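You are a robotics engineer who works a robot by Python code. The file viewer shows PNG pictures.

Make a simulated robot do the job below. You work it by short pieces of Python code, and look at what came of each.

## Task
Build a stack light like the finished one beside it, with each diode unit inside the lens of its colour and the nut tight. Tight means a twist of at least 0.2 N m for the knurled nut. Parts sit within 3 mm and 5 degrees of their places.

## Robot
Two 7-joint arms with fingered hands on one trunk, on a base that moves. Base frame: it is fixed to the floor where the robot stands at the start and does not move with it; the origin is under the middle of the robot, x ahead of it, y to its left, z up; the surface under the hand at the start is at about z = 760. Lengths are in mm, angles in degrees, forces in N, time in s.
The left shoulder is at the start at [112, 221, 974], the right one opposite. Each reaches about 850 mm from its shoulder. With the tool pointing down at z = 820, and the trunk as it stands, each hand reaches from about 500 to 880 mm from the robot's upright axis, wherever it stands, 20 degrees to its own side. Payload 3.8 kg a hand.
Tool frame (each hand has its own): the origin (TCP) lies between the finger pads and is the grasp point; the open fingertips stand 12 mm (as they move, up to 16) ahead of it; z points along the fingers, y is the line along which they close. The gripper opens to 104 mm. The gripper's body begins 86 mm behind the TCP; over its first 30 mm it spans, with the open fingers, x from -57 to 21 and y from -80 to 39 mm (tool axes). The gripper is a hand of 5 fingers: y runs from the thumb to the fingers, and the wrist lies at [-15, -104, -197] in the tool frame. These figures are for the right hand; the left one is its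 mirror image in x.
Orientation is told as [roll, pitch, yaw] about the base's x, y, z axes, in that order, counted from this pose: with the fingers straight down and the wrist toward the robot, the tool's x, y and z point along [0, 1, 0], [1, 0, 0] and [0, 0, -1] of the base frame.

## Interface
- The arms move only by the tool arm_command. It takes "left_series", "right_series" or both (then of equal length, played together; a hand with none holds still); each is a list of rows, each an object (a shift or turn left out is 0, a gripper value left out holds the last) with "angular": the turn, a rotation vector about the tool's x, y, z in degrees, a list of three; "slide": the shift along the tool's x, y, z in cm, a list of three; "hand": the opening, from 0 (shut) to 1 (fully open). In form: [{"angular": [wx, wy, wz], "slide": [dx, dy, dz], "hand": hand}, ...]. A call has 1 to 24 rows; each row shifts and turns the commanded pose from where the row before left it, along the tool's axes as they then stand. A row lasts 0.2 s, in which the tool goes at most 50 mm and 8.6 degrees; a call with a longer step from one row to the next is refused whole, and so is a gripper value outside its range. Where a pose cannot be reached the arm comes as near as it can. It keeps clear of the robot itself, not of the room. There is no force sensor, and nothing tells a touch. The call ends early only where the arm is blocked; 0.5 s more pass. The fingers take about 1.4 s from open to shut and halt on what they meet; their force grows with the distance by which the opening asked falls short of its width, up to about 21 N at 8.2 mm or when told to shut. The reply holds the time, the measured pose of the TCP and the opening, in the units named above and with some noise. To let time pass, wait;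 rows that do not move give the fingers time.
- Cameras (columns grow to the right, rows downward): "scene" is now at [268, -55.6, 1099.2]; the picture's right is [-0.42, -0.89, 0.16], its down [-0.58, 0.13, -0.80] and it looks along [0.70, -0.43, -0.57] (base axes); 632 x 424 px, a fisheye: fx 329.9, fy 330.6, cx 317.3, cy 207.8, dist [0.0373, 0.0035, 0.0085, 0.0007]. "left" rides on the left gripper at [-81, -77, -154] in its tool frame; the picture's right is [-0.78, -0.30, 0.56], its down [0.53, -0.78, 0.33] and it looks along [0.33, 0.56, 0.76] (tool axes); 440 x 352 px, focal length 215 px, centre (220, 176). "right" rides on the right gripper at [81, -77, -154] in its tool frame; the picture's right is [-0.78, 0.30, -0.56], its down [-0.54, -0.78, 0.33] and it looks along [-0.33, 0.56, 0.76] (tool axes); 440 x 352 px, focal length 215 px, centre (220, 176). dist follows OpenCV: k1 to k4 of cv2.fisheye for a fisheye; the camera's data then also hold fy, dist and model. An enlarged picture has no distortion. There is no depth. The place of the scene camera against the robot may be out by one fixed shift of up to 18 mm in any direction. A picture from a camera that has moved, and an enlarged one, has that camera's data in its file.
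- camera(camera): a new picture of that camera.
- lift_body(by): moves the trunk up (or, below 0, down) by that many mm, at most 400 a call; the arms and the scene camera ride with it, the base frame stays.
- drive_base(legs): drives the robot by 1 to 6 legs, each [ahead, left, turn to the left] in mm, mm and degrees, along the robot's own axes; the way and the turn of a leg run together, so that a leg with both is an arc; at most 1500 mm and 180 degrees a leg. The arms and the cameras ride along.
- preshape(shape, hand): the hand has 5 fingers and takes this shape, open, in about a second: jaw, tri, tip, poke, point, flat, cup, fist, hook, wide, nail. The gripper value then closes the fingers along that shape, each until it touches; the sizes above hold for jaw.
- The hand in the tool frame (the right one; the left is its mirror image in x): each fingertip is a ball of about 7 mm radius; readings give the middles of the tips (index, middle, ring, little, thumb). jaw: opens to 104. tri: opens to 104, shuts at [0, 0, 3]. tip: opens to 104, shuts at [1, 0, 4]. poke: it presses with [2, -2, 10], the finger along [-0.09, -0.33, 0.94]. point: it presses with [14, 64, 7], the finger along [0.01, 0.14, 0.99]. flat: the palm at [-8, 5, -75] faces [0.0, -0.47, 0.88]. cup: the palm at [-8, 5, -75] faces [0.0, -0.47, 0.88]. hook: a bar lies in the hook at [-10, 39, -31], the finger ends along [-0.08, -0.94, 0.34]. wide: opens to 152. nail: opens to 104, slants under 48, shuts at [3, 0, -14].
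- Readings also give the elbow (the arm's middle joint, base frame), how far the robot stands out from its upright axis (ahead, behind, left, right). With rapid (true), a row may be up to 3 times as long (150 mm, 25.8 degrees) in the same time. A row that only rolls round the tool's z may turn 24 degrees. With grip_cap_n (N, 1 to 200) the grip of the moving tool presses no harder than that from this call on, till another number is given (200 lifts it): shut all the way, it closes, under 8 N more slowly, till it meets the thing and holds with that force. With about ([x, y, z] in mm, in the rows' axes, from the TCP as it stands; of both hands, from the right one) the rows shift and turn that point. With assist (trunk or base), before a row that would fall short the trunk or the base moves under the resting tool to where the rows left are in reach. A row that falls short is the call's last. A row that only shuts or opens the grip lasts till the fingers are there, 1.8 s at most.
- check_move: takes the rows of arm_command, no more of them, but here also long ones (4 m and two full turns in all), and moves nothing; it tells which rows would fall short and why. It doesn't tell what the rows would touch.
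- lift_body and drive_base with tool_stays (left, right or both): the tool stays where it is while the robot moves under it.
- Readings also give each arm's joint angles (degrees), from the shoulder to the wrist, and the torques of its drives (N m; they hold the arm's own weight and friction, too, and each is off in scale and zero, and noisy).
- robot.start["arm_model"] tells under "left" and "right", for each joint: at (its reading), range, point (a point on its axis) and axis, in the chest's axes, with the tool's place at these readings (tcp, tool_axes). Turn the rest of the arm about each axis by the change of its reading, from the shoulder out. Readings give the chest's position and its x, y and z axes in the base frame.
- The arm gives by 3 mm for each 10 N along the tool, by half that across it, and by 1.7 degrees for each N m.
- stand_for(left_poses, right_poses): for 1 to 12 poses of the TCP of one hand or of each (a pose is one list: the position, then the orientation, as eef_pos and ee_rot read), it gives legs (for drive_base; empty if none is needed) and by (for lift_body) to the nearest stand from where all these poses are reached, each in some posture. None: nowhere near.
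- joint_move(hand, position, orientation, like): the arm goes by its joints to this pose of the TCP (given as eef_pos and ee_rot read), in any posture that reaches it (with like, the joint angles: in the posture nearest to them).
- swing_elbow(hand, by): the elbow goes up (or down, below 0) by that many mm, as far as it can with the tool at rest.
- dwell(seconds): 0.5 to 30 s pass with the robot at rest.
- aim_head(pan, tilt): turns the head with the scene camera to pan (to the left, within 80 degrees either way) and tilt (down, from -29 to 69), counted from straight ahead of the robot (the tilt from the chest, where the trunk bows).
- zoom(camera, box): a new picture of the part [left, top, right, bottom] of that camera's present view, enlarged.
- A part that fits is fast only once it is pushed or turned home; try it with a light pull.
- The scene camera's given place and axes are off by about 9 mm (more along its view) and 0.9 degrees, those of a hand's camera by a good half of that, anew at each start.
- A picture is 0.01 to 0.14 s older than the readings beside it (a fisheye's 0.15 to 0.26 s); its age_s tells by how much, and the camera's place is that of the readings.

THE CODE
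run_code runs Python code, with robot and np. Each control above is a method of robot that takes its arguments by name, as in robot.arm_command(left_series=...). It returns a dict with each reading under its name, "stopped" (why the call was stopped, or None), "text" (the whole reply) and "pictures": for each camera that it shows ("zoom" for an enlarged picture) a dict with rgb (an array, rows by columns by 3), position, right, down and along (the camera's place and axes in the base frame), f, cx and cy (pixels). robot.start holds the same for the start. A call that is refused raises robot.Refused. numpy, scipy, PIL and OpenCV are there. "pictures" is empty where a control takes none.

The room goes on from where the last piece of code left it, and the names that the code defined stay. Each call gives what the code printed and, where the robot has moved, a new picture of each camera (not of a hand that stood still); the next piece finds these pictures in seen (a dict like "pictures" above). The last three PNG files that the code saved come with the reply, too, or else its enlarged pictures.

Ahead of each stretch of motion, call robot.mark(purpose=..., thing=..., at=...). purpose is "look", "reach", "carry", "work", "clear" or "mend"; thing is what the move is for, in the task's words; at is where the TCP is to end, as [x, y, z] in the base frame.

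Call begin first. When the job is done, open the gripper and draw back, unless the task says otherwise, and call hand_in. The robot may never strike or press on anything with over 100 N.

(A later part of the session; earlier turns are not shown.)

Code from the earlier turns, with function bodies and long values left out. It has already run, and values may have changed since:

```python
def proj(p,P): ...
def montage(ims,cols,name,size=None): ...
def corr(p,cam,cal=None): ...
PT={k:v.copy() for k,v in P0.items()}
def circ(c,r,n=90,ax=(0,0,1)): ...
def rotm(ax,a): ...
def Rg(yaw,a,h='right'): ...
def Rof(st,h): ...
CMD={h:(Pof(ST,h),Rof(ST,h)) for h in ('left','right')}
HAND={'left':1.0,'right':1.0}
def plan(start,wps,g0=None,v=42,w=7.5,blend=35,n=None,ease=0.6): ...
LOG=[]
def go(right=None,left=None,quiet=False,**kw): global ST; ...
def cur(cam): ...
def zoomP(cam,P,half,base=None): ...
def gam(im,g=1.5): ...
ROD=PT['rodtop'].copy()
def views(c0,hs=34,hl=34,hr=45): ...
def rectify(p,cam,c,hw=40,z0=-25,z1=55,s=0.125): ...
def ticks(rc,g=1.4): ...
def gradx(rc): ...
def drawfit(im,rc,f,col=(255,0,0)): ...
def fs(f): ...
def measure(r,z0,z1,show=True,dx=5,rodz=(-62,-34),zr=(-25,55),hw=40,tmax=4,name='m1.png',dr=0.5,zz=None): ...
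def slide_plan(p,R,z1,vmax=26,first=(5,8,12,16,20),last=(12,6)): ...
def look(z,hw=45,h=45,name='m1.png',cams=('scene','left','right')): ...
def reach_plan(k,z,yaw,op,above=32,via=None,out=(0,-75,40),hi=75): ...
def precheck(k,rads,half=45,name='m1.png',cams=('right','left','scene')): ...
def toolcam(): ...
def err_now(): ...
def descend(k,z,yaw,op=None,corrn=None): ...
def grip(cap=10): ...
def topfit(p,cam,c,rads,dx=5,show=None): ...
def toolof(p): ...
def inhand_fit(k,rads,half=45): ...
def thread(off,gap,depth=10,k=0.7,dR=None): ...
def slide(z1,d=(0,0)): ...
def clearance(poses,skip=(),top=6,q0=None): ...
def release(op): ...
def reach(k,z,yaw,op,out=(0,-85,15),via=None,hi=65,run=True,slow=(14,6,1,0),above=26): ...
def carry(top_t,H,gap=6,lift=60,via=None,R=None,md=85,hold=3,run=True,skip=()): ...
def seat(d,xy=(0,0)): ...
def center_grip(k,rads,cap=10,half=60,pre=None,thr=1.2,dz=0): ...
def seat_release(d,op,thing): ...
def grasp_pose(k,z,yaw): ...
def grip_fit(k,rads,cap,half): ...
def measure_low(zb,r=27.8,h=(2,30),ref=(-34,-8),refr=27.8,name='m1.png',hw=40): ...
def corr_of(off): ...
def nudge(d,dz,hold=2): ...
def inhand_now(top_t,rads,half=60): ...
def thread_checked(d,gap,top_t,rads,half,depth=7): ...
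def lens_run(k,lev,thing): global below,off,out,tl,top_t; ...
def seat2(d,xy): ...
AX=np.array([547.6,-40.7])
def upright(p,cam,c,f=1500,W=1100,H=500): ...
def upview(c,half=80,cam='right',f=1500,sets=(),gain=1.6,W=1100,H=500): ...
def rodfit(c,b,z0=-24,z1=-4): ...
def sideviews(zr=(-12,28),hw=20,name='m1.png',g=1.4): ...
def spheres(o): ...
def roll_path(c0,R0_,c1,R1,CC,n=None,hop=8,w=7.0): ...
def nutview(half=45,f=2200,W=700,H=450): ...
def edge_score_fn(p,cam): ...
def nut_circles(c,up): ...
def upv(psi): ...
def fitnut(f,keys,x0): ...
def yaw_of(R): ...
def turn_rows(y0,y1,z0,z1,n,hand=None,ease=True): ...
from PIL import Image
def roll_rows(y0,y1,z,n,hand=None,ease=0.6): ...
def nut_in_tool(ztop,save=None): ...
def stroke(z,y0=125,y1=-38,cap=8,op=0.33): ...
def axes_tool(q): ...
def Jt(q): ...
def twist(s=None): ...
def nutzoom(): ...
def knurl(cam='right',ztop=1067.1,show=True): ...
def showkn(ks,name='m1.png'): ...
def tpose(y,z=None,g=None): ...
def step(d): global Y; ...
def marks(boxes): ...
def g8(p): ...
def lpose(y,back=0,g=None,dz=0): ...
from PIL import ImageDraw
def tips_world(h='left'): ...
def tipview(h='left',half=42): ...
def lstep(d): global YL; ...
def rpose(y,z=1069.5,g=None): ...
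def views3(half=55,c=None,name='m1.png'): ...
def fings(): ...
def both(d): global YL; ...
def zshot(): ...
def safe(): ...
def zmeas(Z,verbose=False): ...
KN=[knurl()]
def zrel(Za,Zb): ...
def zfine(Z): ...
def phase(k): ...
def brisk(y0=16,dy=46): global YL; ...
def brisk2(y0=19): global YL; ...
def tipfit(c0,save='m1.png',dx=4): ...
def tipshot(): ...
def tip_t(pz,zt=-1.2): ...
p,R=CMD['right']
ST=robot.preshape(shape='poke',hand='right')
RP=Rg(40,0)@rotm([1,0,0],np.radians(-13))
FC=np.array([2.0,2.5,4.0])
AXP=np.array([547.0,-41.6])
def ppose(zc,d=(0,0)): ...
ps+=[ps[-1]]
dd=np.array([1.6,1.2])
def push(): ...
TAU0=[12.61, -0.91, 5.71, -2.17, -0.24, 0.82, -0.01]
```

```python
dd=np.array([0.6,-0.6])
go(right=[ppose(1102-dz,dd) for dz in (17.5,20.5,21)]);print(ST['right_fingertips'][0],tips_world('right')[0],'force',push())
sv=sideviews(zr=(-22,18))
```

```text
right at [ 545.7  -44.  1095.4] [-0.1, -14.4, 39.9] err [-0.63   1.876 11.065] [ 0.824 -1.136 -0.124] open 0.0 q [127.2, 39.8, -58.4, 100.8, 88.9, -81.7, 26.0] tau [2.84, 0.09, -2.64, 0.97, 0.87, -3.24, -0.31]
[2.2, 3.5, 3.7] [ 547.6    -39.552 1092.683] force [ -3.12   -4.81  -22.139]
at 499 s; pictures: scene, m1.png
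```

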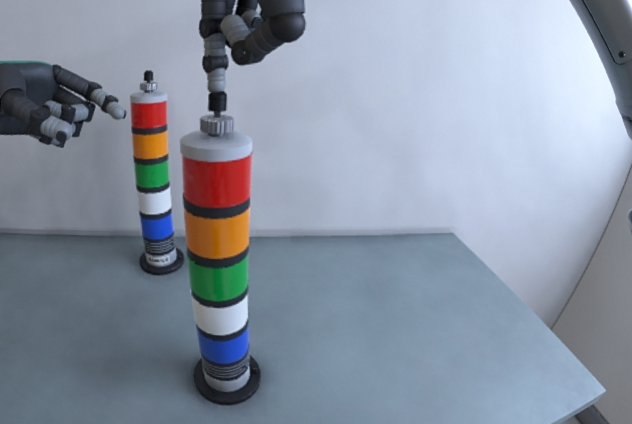

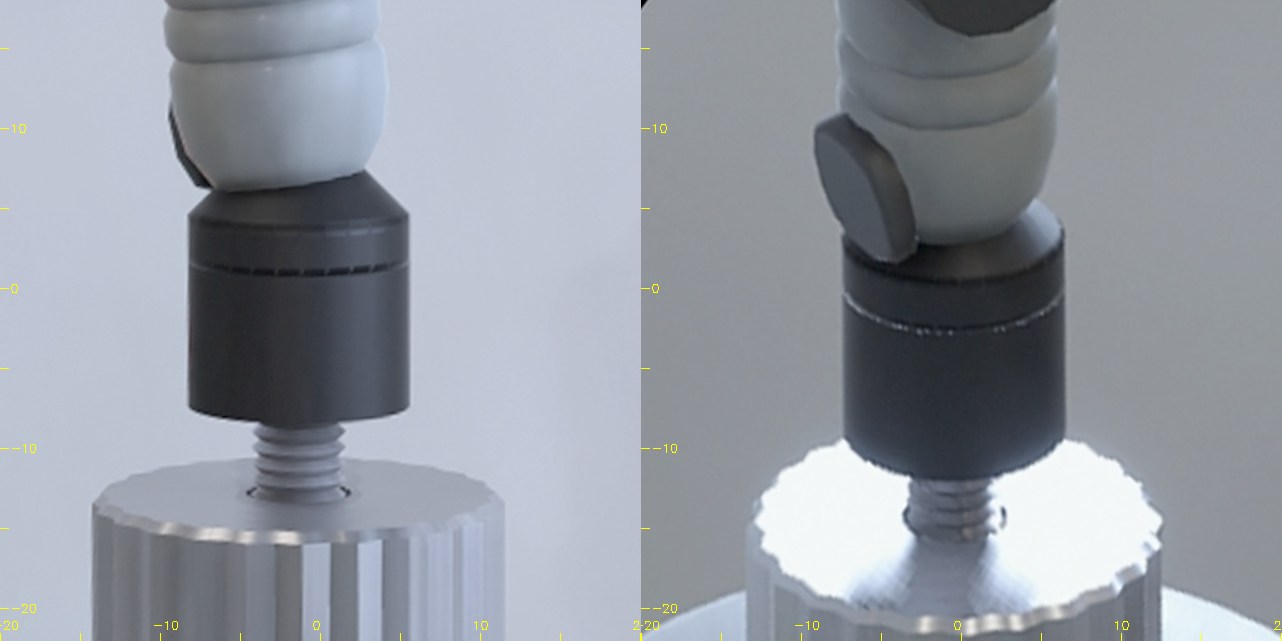

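```python
def strip(c,cam='scene',z0=755,z1=1095,seg=5,hw=45,s=0.2):
    b=cur(cam);zs=np.linspace(z1,z0,seg+1);ims=[]
    for a,e in zip(zs[:-1],zs[1:]):
        p=zoomP(cam,np.r_[c[:2],(a+e)/2],66,b);Z=rectify(p,cam,np.r_[c[:2],0.],hw=hw,z0=e+s,z1=a,s=s);ims.append(Z['im'])
    Z['im']=np.concatenate(ims);Z['zz']=z1-s*np.arange(Z['im'].shape[0]);return Z
SA=strip(ROD);SB=strip(PT['stop'])
im=Image.fromarray(np.concatenate([np.asarray(gam(SA['im'],1.3)),np.asarray(gam(SB['im'],1.3))],1));d=ImageDraw.Draw(im)
for z in range(760,1095,10):
    y=(1095-z)/0.2;d.line([440,y,462,y],fill=(255,255,0));d.text((464,y-5),str(z),fill=(255,255,0))
im.save('m1.png');print(SA['D'],SB['D'],SA['h'],im.size)
```

```text
250.59282723681443 517.9229204960897 1117.076295092546 (902, 1700)
at 499 s; pictures: m1.png
```

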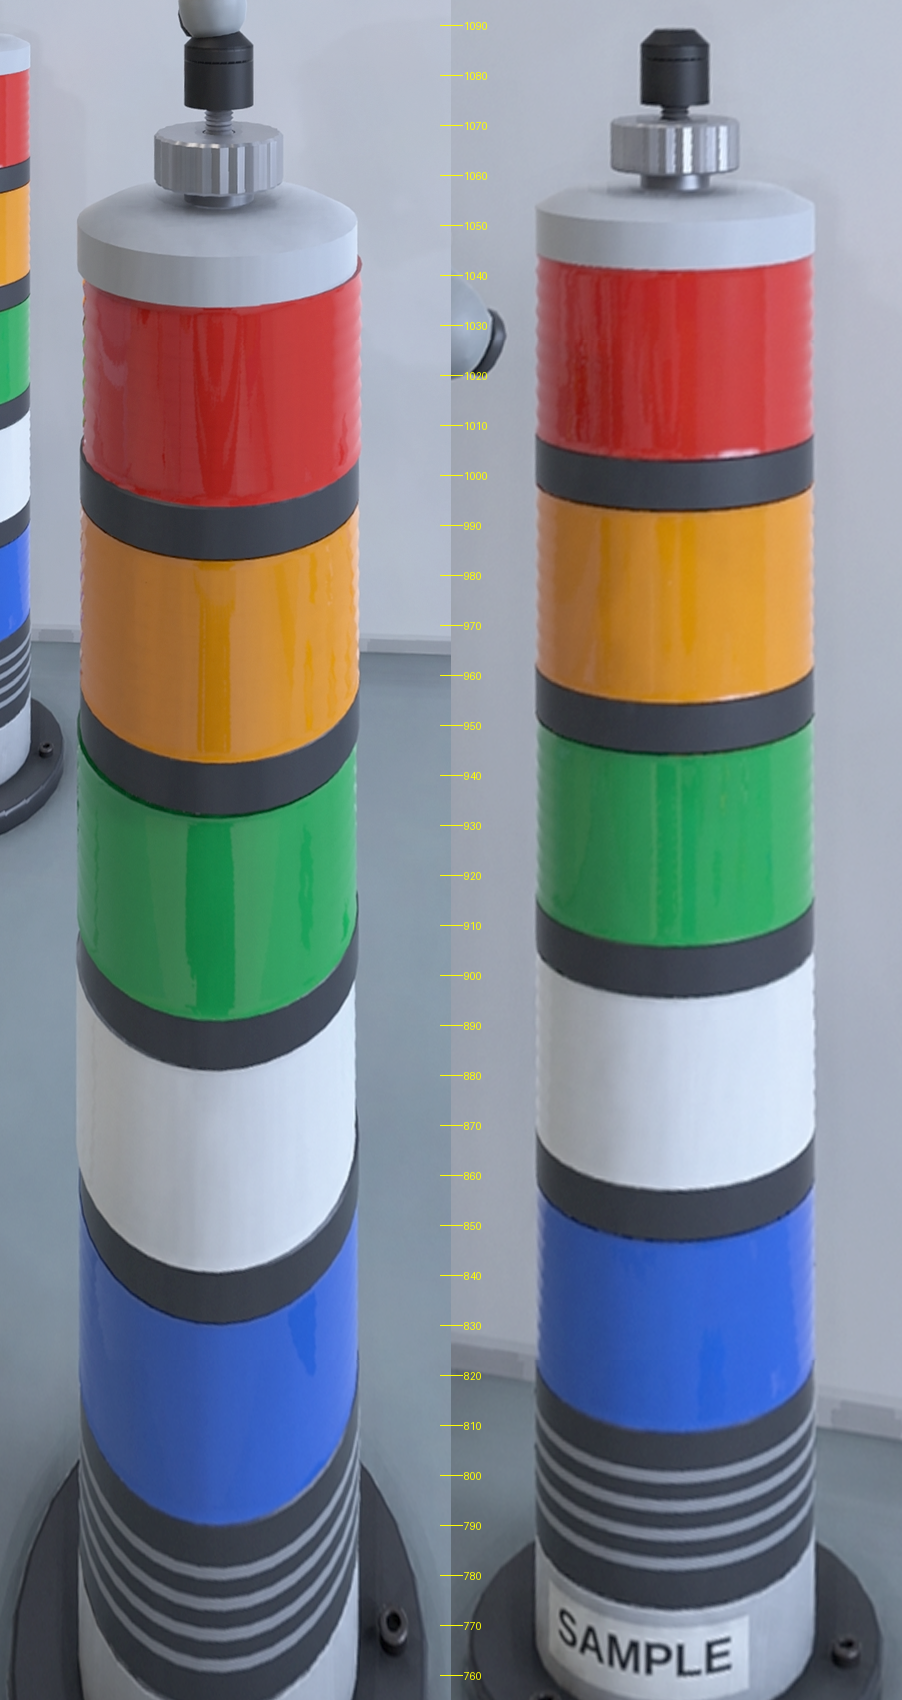

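```python
robot.mark(purpose='clear',thing='black tip cap',at=[530,-110,1140])
p,R=CMD['right']
ps=[ppose(1102-dz,dd) for dz in (12,2)]
ps+=plan(ps[-1][:2],[(ps[-1][0]+[-4,-12,28],RP,None),(np.array([500,-190,1120.]),Rg(25,0)@rotm([1,0,0],np.radians(-25)),None)],None,n=6,ease=0.8)
pl_,Rl=CMD['left']
psl=plan(CMD['left'],[(pl_+[-25,95,-25],Rg(-20,60,'left'),1.0)],0.6,n=len(ps))
clearance(ps,skip=('tip',))
go(right=ps,left=psl)
def patch(c,z,cam='scene',hw=34,dz=17,s=0.08):
    p=zoomP(cam,np.r_[c[:2],z],44,cur(cam));Z=rectify(p,cam,np.r_[c[:2],0.],hw=hw,z0=z-dz-8,z1=z+dz-4,s=s);return np.asarray(gam(Z['im'],1.4))
montage([patch(c,z) for z in (1046,1003,957) for c in (ROD,PT['stop'])],2,'m1.png')
```

```text
8 rows, ik 0.0; rod-idx 8@0; rod-thumb 12@0; stack-thumb 16@0; stack-idx 25@0; rod-curl 32@0; stack-curl 57@0
right at [ 499.5 -189.8 1117.6] [-0.3, -24.9, 25.1] err [-0.5  0.2 -2.4] [-0.289 -0.025 -0.027] open 0.0 q [121.4, 68.4, -46.3, 119.7, 89.9, -80.2, 30.9] tau [8.81, -1.07, 4.74, -2.21, -0.53, 1.02, 0.11]
left at [ 565.9  166.2 1034.9] [-59.9, 0.4, -19.5] err [-1.1 -0.8 -2.1] [0.229 0.343 0.5  ] open 102.9 q [86.5, 57.5, -32.2, 94.5, 117.6, -72.9, 36.5] tau [9.86, 3.42, 8.41, 0.84, 0.51, 0.78, 0.0]
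at 501 s; pictures: scene, right, left, m1.png
```

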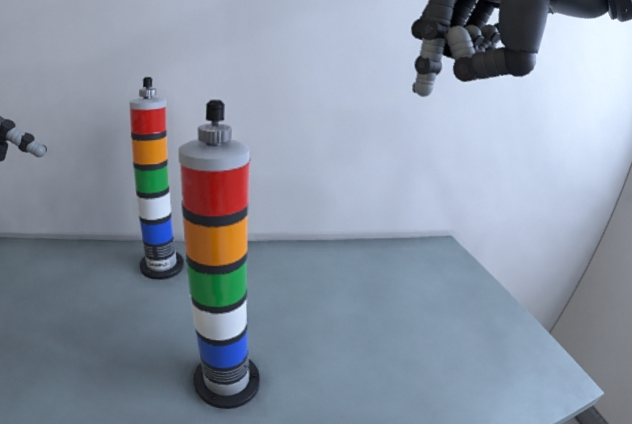

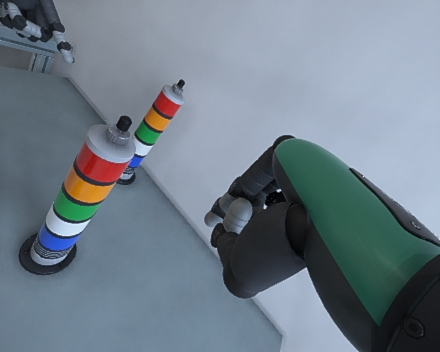

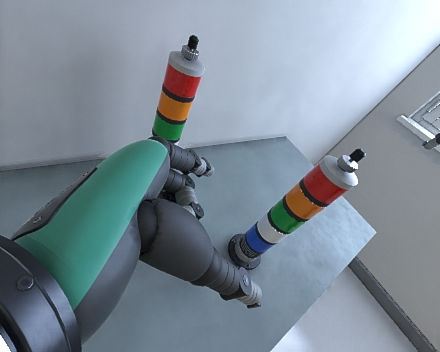

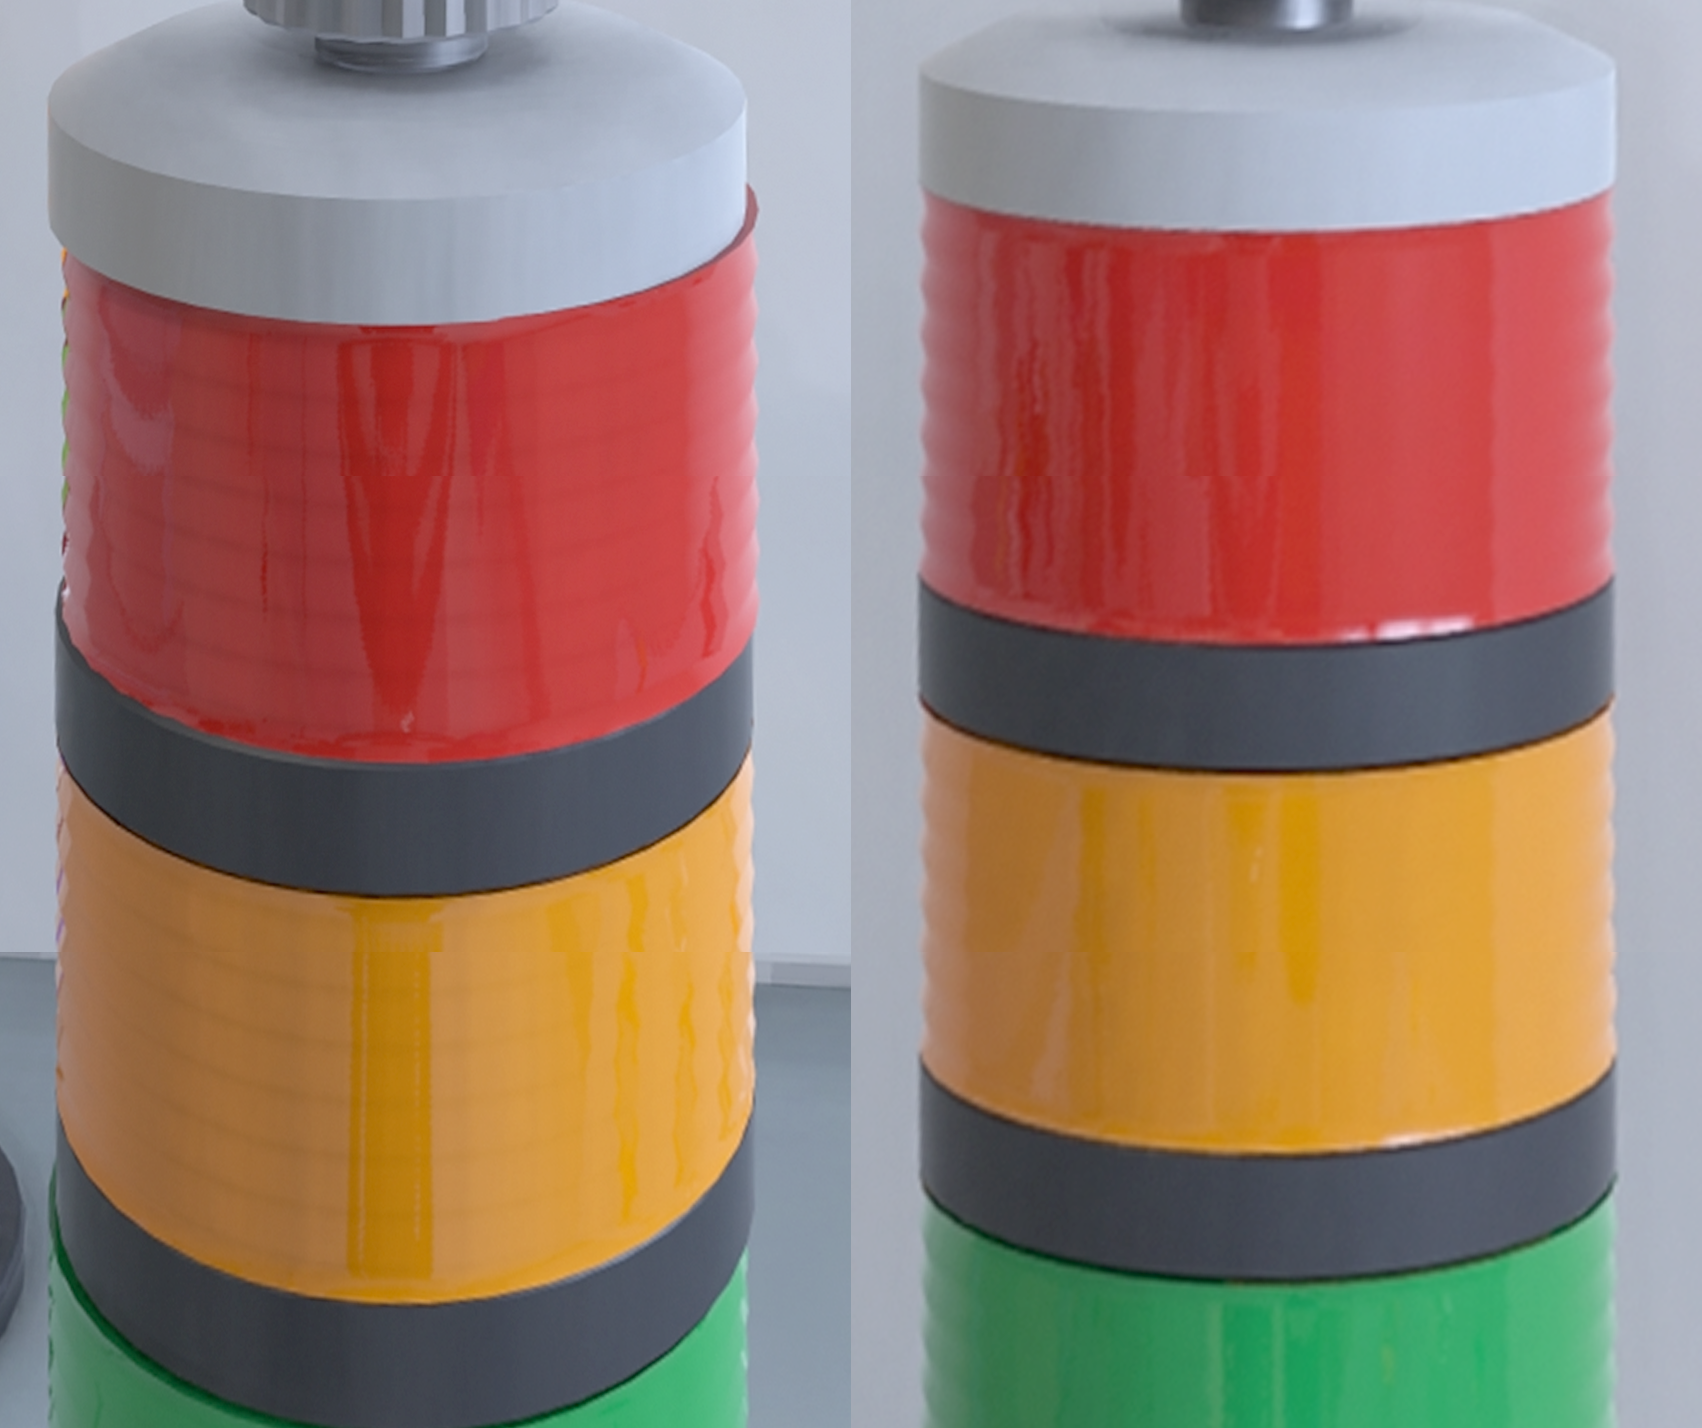

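```python
ims=[]
for c in (ROD,PT['stop']):
    P=np.r_[c[:2],ROD[2]];p=zoomP('scene',P+[0,0,-12],40,cur('scene'));Z=rectify(p,'scene',P,hw=20,z0=-36,z1=14,s=0.05);ims.append(ticks(Z,1.4))
montage(ims,2,'m1.png')
k=knurl();showkn([KN[-1],k],'m2.png');print(k['c'],round(phase(KN[-1]),1))
print(ST['text'])
```

```text
[ 547.22  -41.86 1067.1 ] 0.4
time_s: 500.9
left_eef_pos: [565.9, 166.2, 1034.9]
left_ee_rot: [-59.9, 0.4, -19.5]
left_opening: 102.9
left_shape: tip
left_fingertips: [[0.1, 58.0, 2.5], [8.6, -2.6, -47.5], [25.2, -7.5, -54.4], [35.4, -7.3, -61.8], [0.4, -59.9, 2.3]]
left_joint angles: [86.5, 57.5, -32.2, 94.5, 117.6, -72.9, 36.5]
left_joint torques: [9.86, 3.42, 8.41, 0.84, 0.51, 0.78, 0.0]
left_elbow: [274.5, 458.1, 929.9]
right_eef_pos: [499.5, -189.8, 1117.6]
right_ee_rot: [-0.3, -24.9, 25.1]
right_opening: 0.0
right_shape: poke
right_fingertips: [[3.6, 0.5, 3.5], [-8.3, -3.9, -47.0], [-24.9, -7.5, -55.4], [-37.2, -8.2, -62.0], [5.6, -2.9, -40.3]]
right_joint angles: [121.4, 68.4, -46.3, 119.7, 89.9, -80.2, 30.9]
right_joint torques: [8.81, -1.07, 4.74, -2.21, -0.53, 1.02, 0.11]
right_elbow: [233.8, -484.7, 1021.1]
left joints allow a turn about the tool's z of: [110.0, -100.0]
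right joints allow a turn about the tool's z of: [90.0, -140.0]
trunk travel left (down, up): [-78.0, 379.0]
robot x, y, heading: [-0.2, -1.2, 0.3]
stands out: [635.0, 316.0, 534.0, 561.0]
chest position: [73.3, 0.6, 993.6]
chest axes: [[0.9346, 0.0018, -0.3557], [-0.002, 1.0, -0.0001], [0.3557, 0.0008, 0.9346]]
head pan, tilt: [-17.9, 6.0]
at 501 s; pictures: m1.png, m2.png
```

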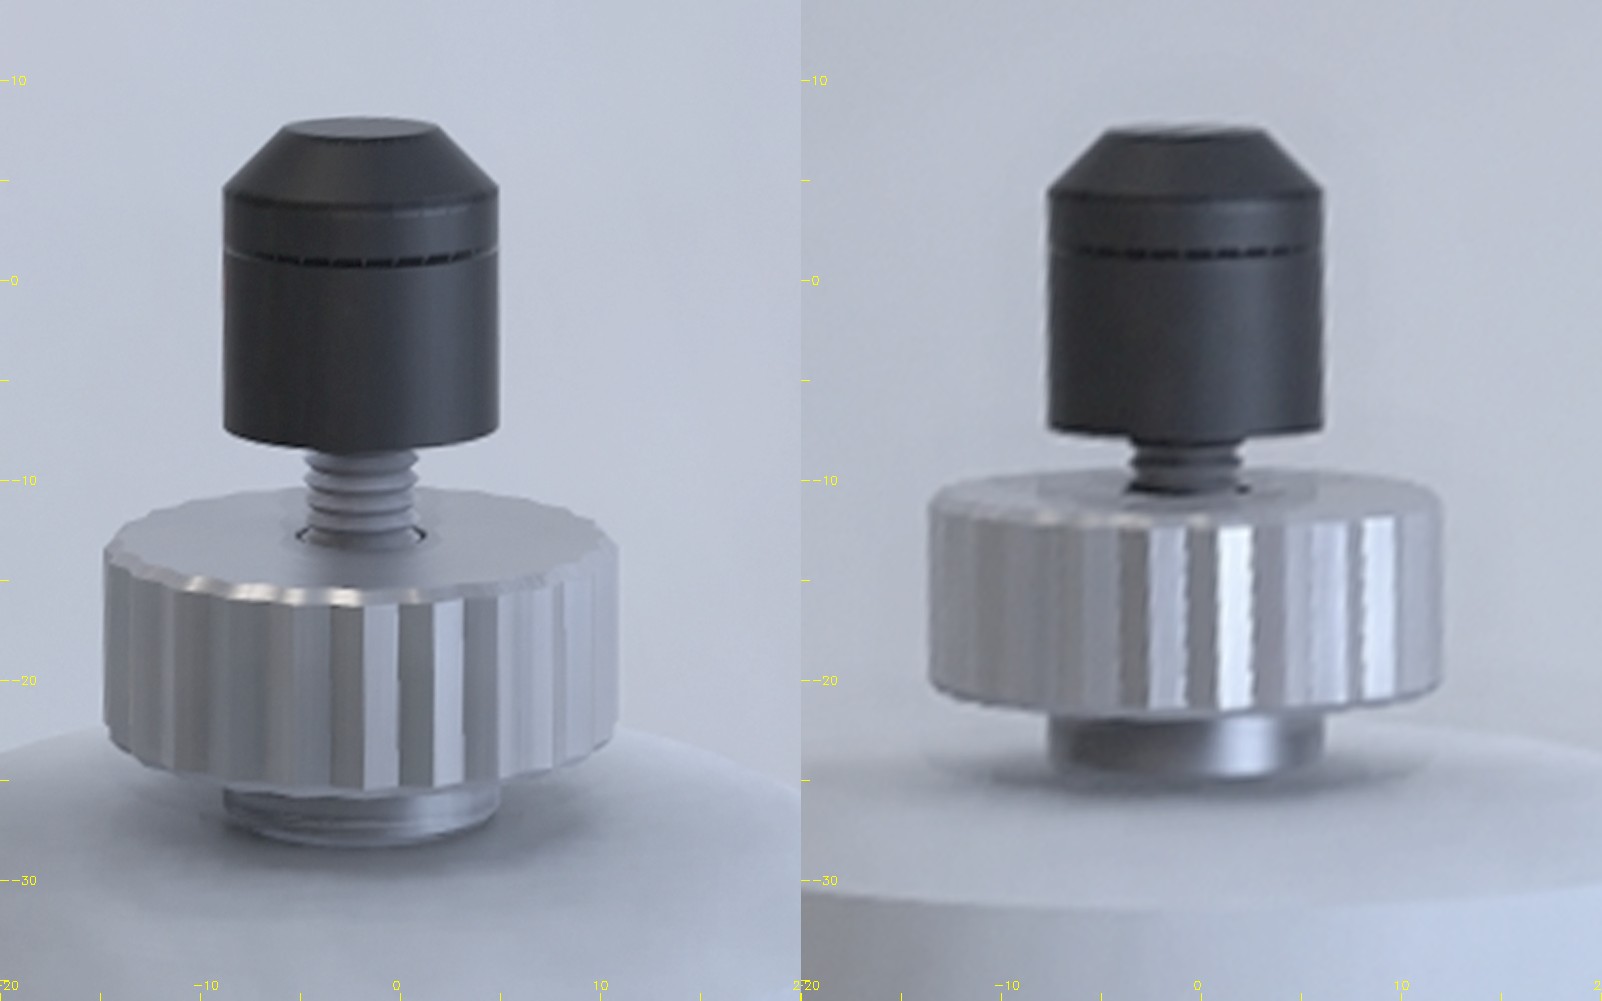

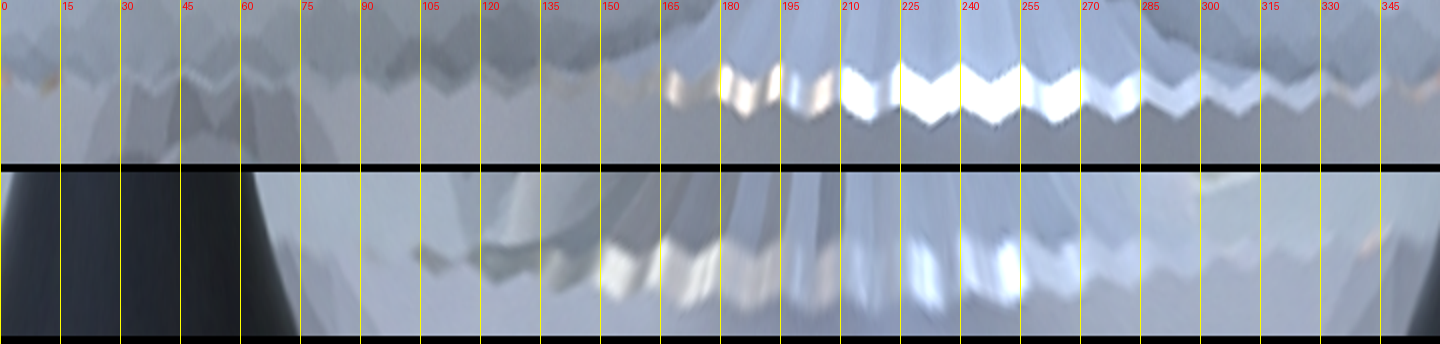

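```python
def Rtool(l): return Rof(l,'right')
rows=[];
for l in LOG:
    q=l['right_joint angles'];P,A=axes_tool(q);R=Rtool(l);g=R.T@np.array([0,0,9.81])
    rows.append((l['time_s'],P,A,g,np.array(l['right_joint torques']),l))
def design(P,A,g,j):
    # torque of a rigid hand (mass m, first moment c about the TCP) about joint j, plus the wrist link's own share, plus zero
    a=A[j];o=P[j]/1000
    return np.r_[a@np.cross(-o,g),np.cross(g,a),1.0]
loaded=lambda t:(395<t<407.5) or (413.5<t<419.5) or (436.8<t<453) or (490.5<t<499.5)
fits={}
for j in (4,5,6):
    X=np.array([design(P,A,g,j) for t,P,A,g,ta,l in rows]);y=np.array([r[4][j] for r in rows]);m=np.array([(not loaded(r[0])) for r in rows])
    for it in range(6):
        b=np.linalg.lstsq(np.r_[X[m],1e-3*np.eye(5)],np.r_[y[m],np.zeros(5)],rcond=None)[0];res=y-X@b;sd=1.48*np.median(np.abs(res[m]));m=np.array([(not loaded(r[0])) for r in rows])&(np.abs(res)<2.5*sd)
    fits[j]=res;print(j+1,'n',m.sum(),'sd',round(sd,3),b)
tw=[]
for i,(t,P,A,g,ta,l) in enumerate(rows):
    dt=np.array([fits[j][i] for j in (4,5,6)]);M=np.linalg.solve(A[4:],dt)   # moment about the wrist's centre, tool axes
    c=np.array([-1.5,-2.3,4.0]) if l['right_shape']=='tri' else np.array([0,-0.5,4.0]) if l['right_shape']=='tip' else np.array([2,1,10.])
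    r=(c-P[5]);r/=np.linalg.norm(r);tw.append(M@r/r[2])
tw=np.array(tw);free=np.array([(not loaded(r[0])) and r[0]>330 for r in rows]);print('free: mean %.3f sd %.3f'%(tw[free].mean(),tw[free].std()))
for (t,P,A,g,ta,l),v in zip(rows,tw):
    if 384<t<421 or t>496: print(t,l['right_shape'],l['right_ee_rot'][2],round(v,3))
```

```text
5 n 151 sd 0.031 [22.604 -0.337 -2.291 -4.375  0.022]
6 n 158 sd 0.052 [24.374 -0.366 -2.462 -4.709 -0.021]
7 n 175 sd 0.032 [-0.    -0.002  0.004 -0.003  0.035]
free: mean 0.008 sd 0.039
385.0 tip -38.2 -0.064
390.7 tip -38.0 0.048
395.8 tip 69.6 0.033
397.0 tip 19.8 0.14
398.1 tip -10.1 0.077
398.9 tip -32.3 0.125
403.8 tip 54.8 0.188
404.9 tip 17.7 0.271
405.8 tip -2.5 0.034
406.8 tip -22.6 0.186
408.0 tip -22.6 0.013
412.3 tri 70.0 0.068
414.3 tri 70.0 0.017
415.2 tri 58.4 0.123
416.1 tri 46.6 0.213
416.9 tri 34.5 0.263
417.9 tri 23.7 0.253
418.7 tri 12.9 0.225
420.3 tri 12.2 -0.001
496.5 poke 39.8 -0.033
498.0 poke 39.8 0.071
498.8 poke 39.9 0.121
500.9 poke 25.1 0.104
at 501 s; pictures: none, as the robot has not moved
```

```python
FB={}
for j in (4,5,6):
    X=np.array([design(P,A,g,j) for t,P,A,g,ta,l in rows]);y=np.array([r[4][j] for r in rows]);FB[j]=np.linalg.lstsq(np.r_[X,1e-6*np.eye(5)],np.r_[y-fits[j],np.zeros(5)],rcond=None)[0]
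def twist2(l=None):
    l=l or ST;P,A=axes_tool(l['right_joint angles']);g=Rof(l,'right').T@np.array([0,0,9.81])
    dt=np.array([l['right_joint torques'][j]-design(P,A,g,j)@FB[j] for j in (4,5,6)]);M=np.linalg.solve(A[4:],dt);r=np.array([0,-2.3,4.0])-P[5];r/=np.linalg.norm(r)
    return round(float(M@r/r[2]),3),np.round(dt,2)
print(twist2())
ZR0=zshot()
robot.mark(purpose='reach',thing='knurled nut',at=[547,-39,1067.5])
ST=robot.preshape(shape='tri',hand='right');HAND['right']=1.0
AXS=np.array([547.6,-41.6]);NT=np.array([0.5,-2.3,0.]);ZT=1068.3;Y=92
q,Rq,_=tpose(Y)
ps=plan(CMD['right'],[(q+[0,-25,52],Rg(Y-16,0),0.5),(q+[0,0,40],Rg(Y-6,0),0.39),(q,Rq,0.37)],1.0,v=36,blend=14);ps+=[ps[-1]]
print([np.round(x[0]).tolist() for x in ps]);clearance(ps,skip=('tip',))
```

```text
(0.104, array([-0.07,  0.07,  0.09]))
[[504.0, -180.0, 1120.0], [510.0, -163.0, 1120.0], [517.0, -147.0, 1120.0], [523.0, -130.0, 1120.0], [529.0, -114.0, 1120.0], [536.0, -97.0, 1120.0], [542.0, -80.0, 1120.0], [548.0, -63.0, 1119.0], [548.0, -45.0, 1111.0], [548.0, -39.0, 1083.0], [548.0, -39.0, 1068.0], [548.0, -39.0, 1068.0]]
12 rows, ik 0.0; stack-thumb 1@11; stack-idx 1@11; rod-curl 13@11; rod-thumb 14@10; rod-idx 17@9; stack-curl 33@11
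at 502 s; pictures: scene, right, 1633_zoom.png
```

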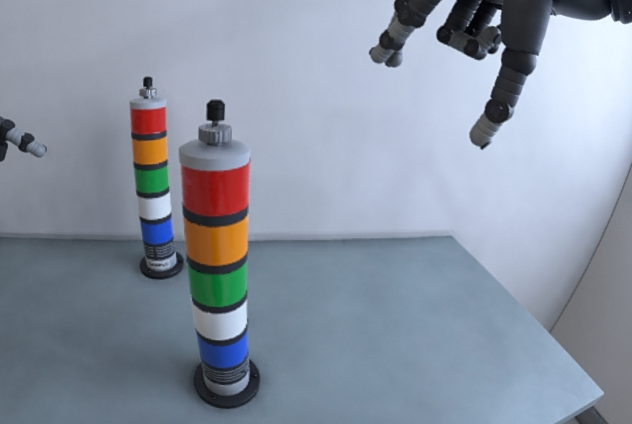

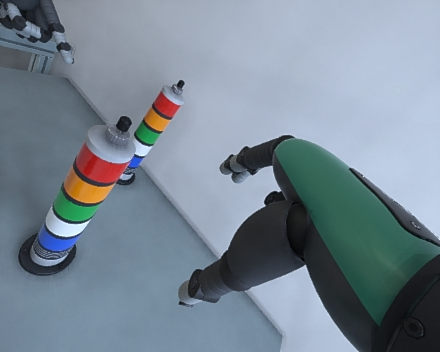

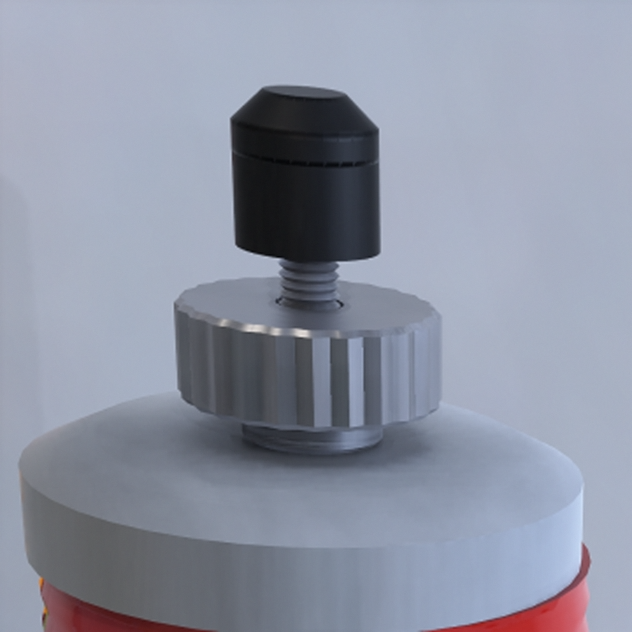

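```python
ps=ps[:9]+[(np.r_[q[:2],z],Rq,0.37) for z in (1096,1081,1071.5,ZT,ZT)]
go(right=ps);print(ST['right_fingertips'],twist2())
def nut_t(ztop=1067.2):
    p=zoomP('right',np.r_[AX,ztop],36);tp,tR=toolof(p)
    c=topfit(p,'right',np.r_[AX,ztop],[(12.6,-0.4),(12.6,-9.6)],dx=5);q_=corr(p,'right')
    im=Image.fromarray(np.asarray(gam(p['rgb'],1.3))).resize((880,704),Image.BICUBIC);d=ImageDraw.Draw(im)
    for u,v in proj(q_,circ(c+[0,0,-0.4],12.6,36))*2+0.5: d.ellipse([u-1,v-1,u+1,v+1],fill=(255,0,0))
    im.save('m2.png');return c,tR.T@(c-tp),tp
print(nut_t());sv=sideviews(zr=(-36,12),hw=36);KN=[knurl()];showkn(KN,'m3.png')
```

```text
right at [ 547.5  -39.8 1066.3] [0.1, 0.0, 91.9] err [-0.519 -0.516 -2.   ] [-0.003  0.1   -0.1  ] open 38.4 q [122.0, 22.7, -54.2, 69.5, 110.8, -101.2, -31.6] tau [16.23, -0.39, 5.42, 0.52, 0.35, 0.63, 0.04]
[[7.6, 25.8, 3.4], [-9.6, 26.5, 4.0], [-24.9, -7.5, -55.4], [-36.9, -8.1, -61.1], [0.8, -27.6, 3.0]] (0.025, array([-0.03, -0.03,  0.02]))
(array([ 546.92,  -43.6 , 1067.2 ]), array([ 1.262, -3.222, -1.258]), array([ 548.071,  -40.336, 1065.944]))
at 506 s; pictures: scene, right, m2.png, m1.png, m3.png
```

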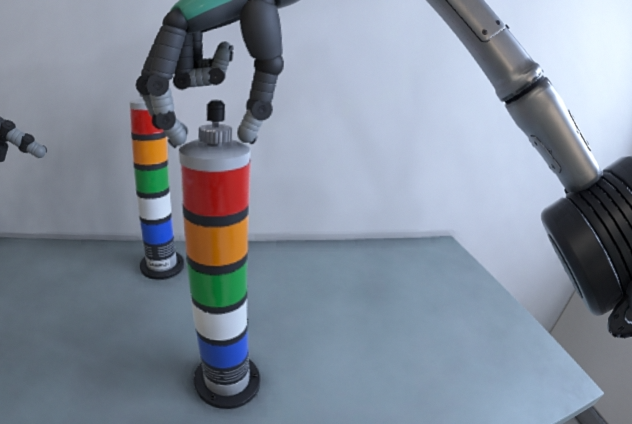

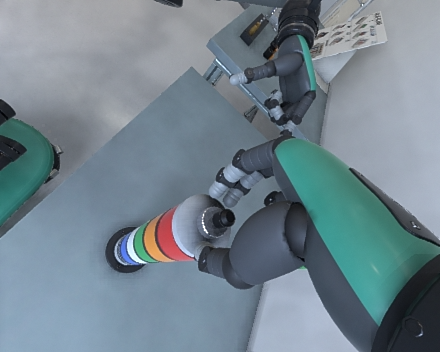

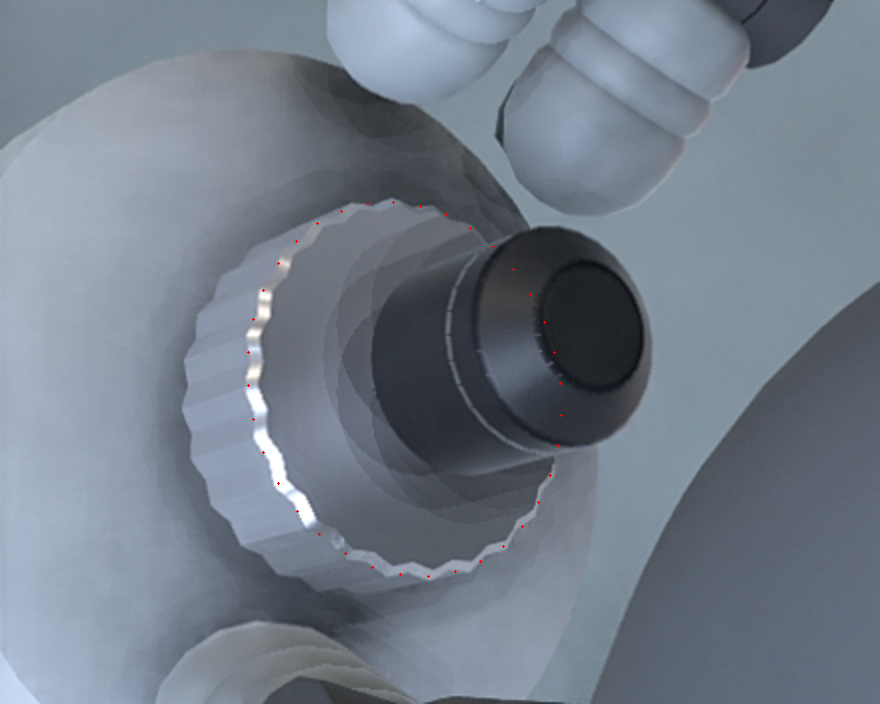

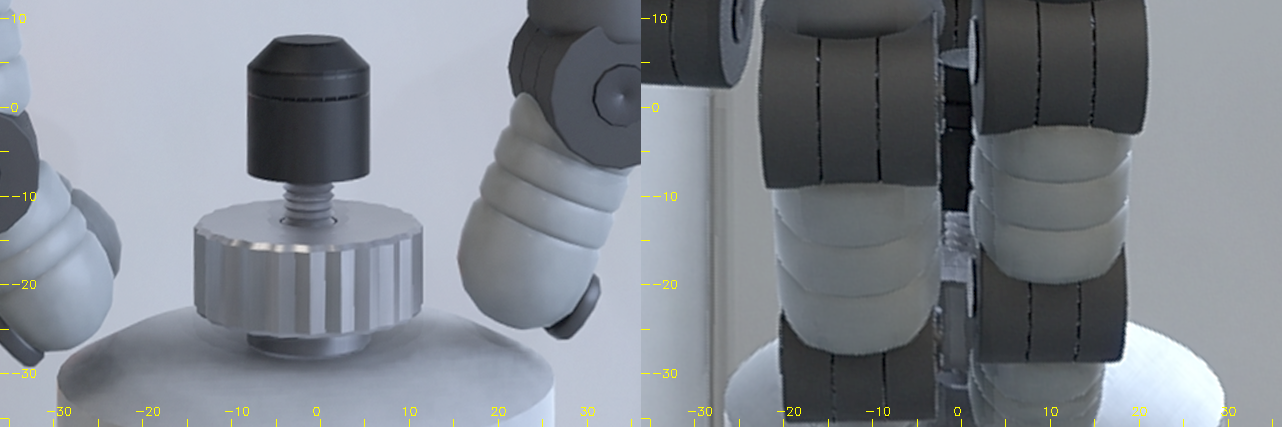

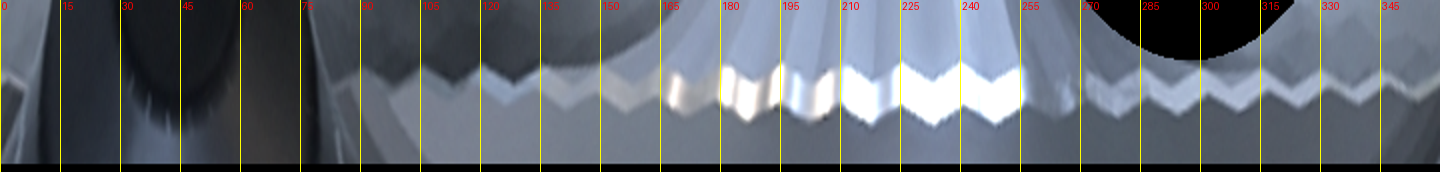

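```python
robot.mark(purpose='work',thing='knurled nut',at=[549,-41,1067])
ZT=1068.9;NT=np.array([0.3,-2.0,0.])
go(right=[tpose(Y,g=0.3),tpose(Y,g=0.0)],grip_cap_n=200);f=ST['right_fingertips'];print(f[0],f[1],f[4],twist2(),ST['time_s'])
def tb(steps,nts):
    global Y,NT
    ps=[]
    for d_,x in zip(steps,nts):
        Y-=d_;NT=np.array([x,-2.0,0]);ps.append(tpose(Y,g=0.0))
    go(right=ps,rapid=True);f=ST['right_fingertips'];print('  ',f[0],f[1],f[4],twist2(),ST['time_s']);KN.append(knurl())
if not ST['stopped'] and f[4][1]<-16: tb((18,24),(1.8,2.8))
print(nut_t());showkn(KN,'m3.png');sv=sideviews(zr=(-36,12),hw=36)
```

```text
right at [ 548.4  -41.9 1068.2] [0.1, 0.0, 91.9] err [ 0.57  -2.309 -0.7  ] [-0.003  0.1   -0.1  ] open 21.9 q [122.2, 22.9, -54.1, 69.5, 110.9, -101.4, -31.6] tau [15.85, -2.6, 5.36, 1.55, 0.79, 1.49, 0.12]
[8.5, 15.8, 2.9] [-8.9, 15.1, 2.1] [0.2, -17.0, 2.6] (0.051, array([0.41, 0.83, 0.1 ])) 507.2
right at [ 551.9  -45.2 1067.4] [0.1, 0.0, 49.8] err [ 0.87  -3.332 -1.5  ] [ 0.064  0.076 -0.2  ] open 19.1 q [125.6, 31.9, -60.3, 87.9, 95.6, -91.2, 11.7] tau [14.88, -2.29, 5.9, -0.6, -0.09, 1.79, 0.23]
   [9.4, 18.4, 3.1] [-9.9, 11.5, 1.6] [-4.5, -14.6, 2.6] (0.112, array([0.01, 1.02, 0.21])) 508.1
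(array([ 545.66,  -42.58, 1067.2 ]), array([ 5.472, -0.684,  0.244]), array([ 550.279,  -45.595, 1067.435]))
at 508 s; pictures: scene, right, m2.png, m3.png, m1.png
```

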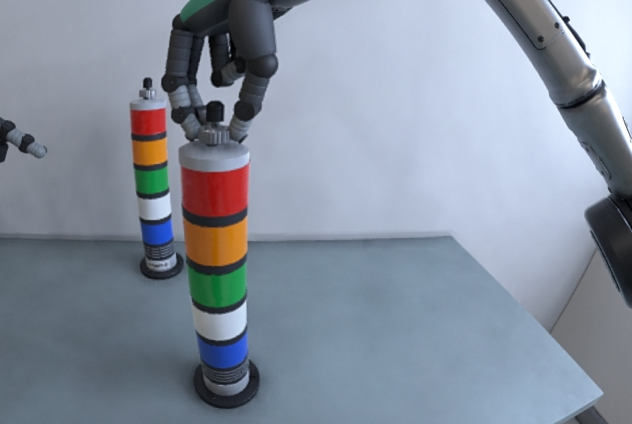

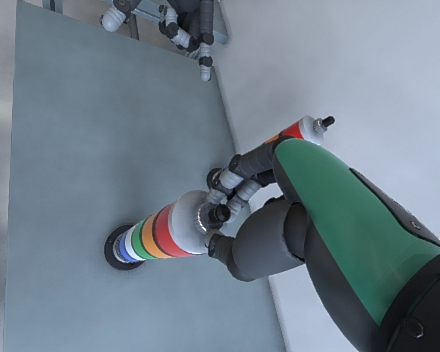

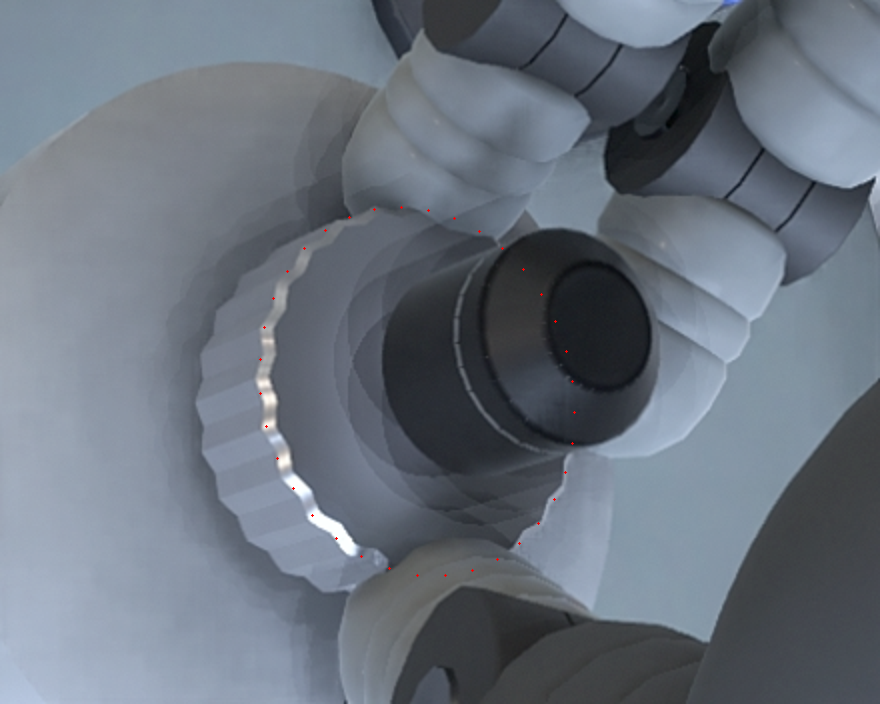

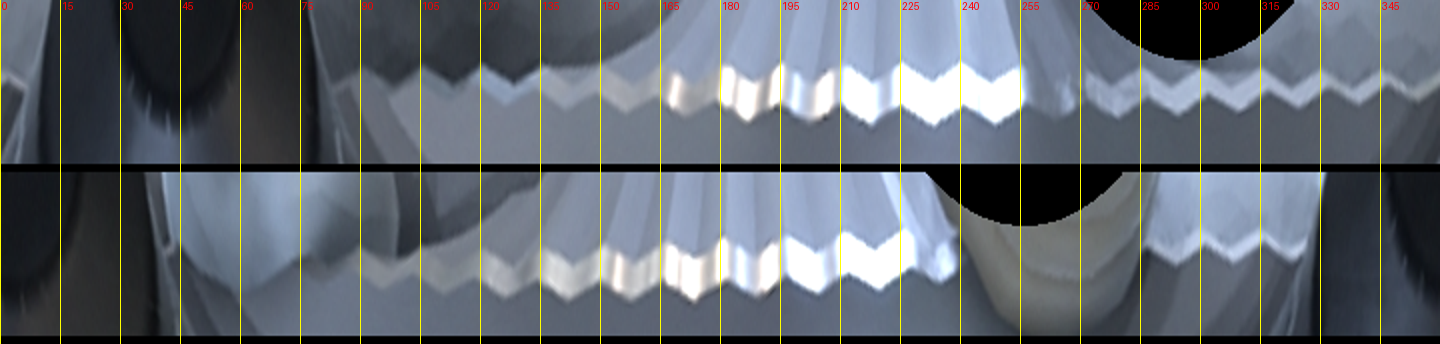

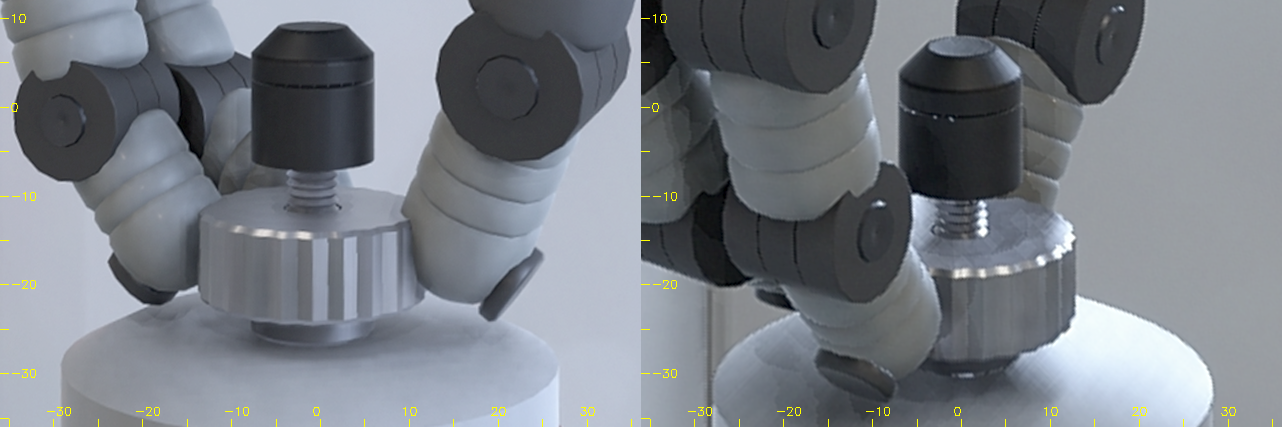

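```python
robot.mark(purpose='work',thing='knurled nut',at=[548,-40,1068])
p,R=CMD['right'];ZT=1069.4;NT=np.array([-0.6,-2.3,0.]);Y0=Y;Y=84
ps=[(p,R,0.37)]+[tpose(Y0+(Y-Y0)*t,g=0.37) for t in (0.2,0.44,0.68,0.9,1.0,1.0)]
go(right=ps);print(nut_t())
go(right=[CMD['right']+(0.0,)],grip_cap_n=200);f=ST['right_fingertips'];print(f[0],f[1],f[4],twist2(),ST['time_s'])
c,t,tp=nut_t();print(t,[round(float(np.linalg.norm(np.array(f[i][:2])-t[:2])),1) for i in (0,1,4)]);KN.append(knurl());showkn(KN,'m3.png');sv=sideviews(zr=(-36,12),hw=36)
```

```text
right at [ 546.8  -38.9 1069.4] [0.0, -0.2, 83.8] err [-0.444  0.35   0.   ] [ 0.199 -0.021 -0.2  ] open 38.1 q [121.5, 24.8, -53.8, 74.3, 107.5, -98.4, -23.1] tau [15.84, -0.38, 5.36, 0.12, 0.21, 0.65, 0.06]
(array([ 545.72,  -42.34, 1067.2 ]), array([ 0.215, -3.513,  0.157]), array([ 546.319,  -38.872, 1067.37 ]))
right at [ 546.5  -39.2 1069.1] [0.0, -0.1, 83.8] err [-0.744  0.05  -0.3  ] [ 0.099 -0.011 -0.2  ] open 16.9 q [121.5, 24.9, -53.8, 74.4, 107.5, -98.4, -23.0] tau [15.27, 0.27, 5.82, 0.18, 0.23, 0.98, 0.02]
[9.4, 12.2, 3.5] [-9.9, 13.3, 4.4] [0.6, -19.7, 2.5] (0.015, array([-0.07,  0.26, -0.  ])) 512.1
[-0.096 -3.339 -0.192] [18.2, 19.3, 16.4]
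at 512 s; pictures: scene, right, m2.png, m3.png, m1.png
```

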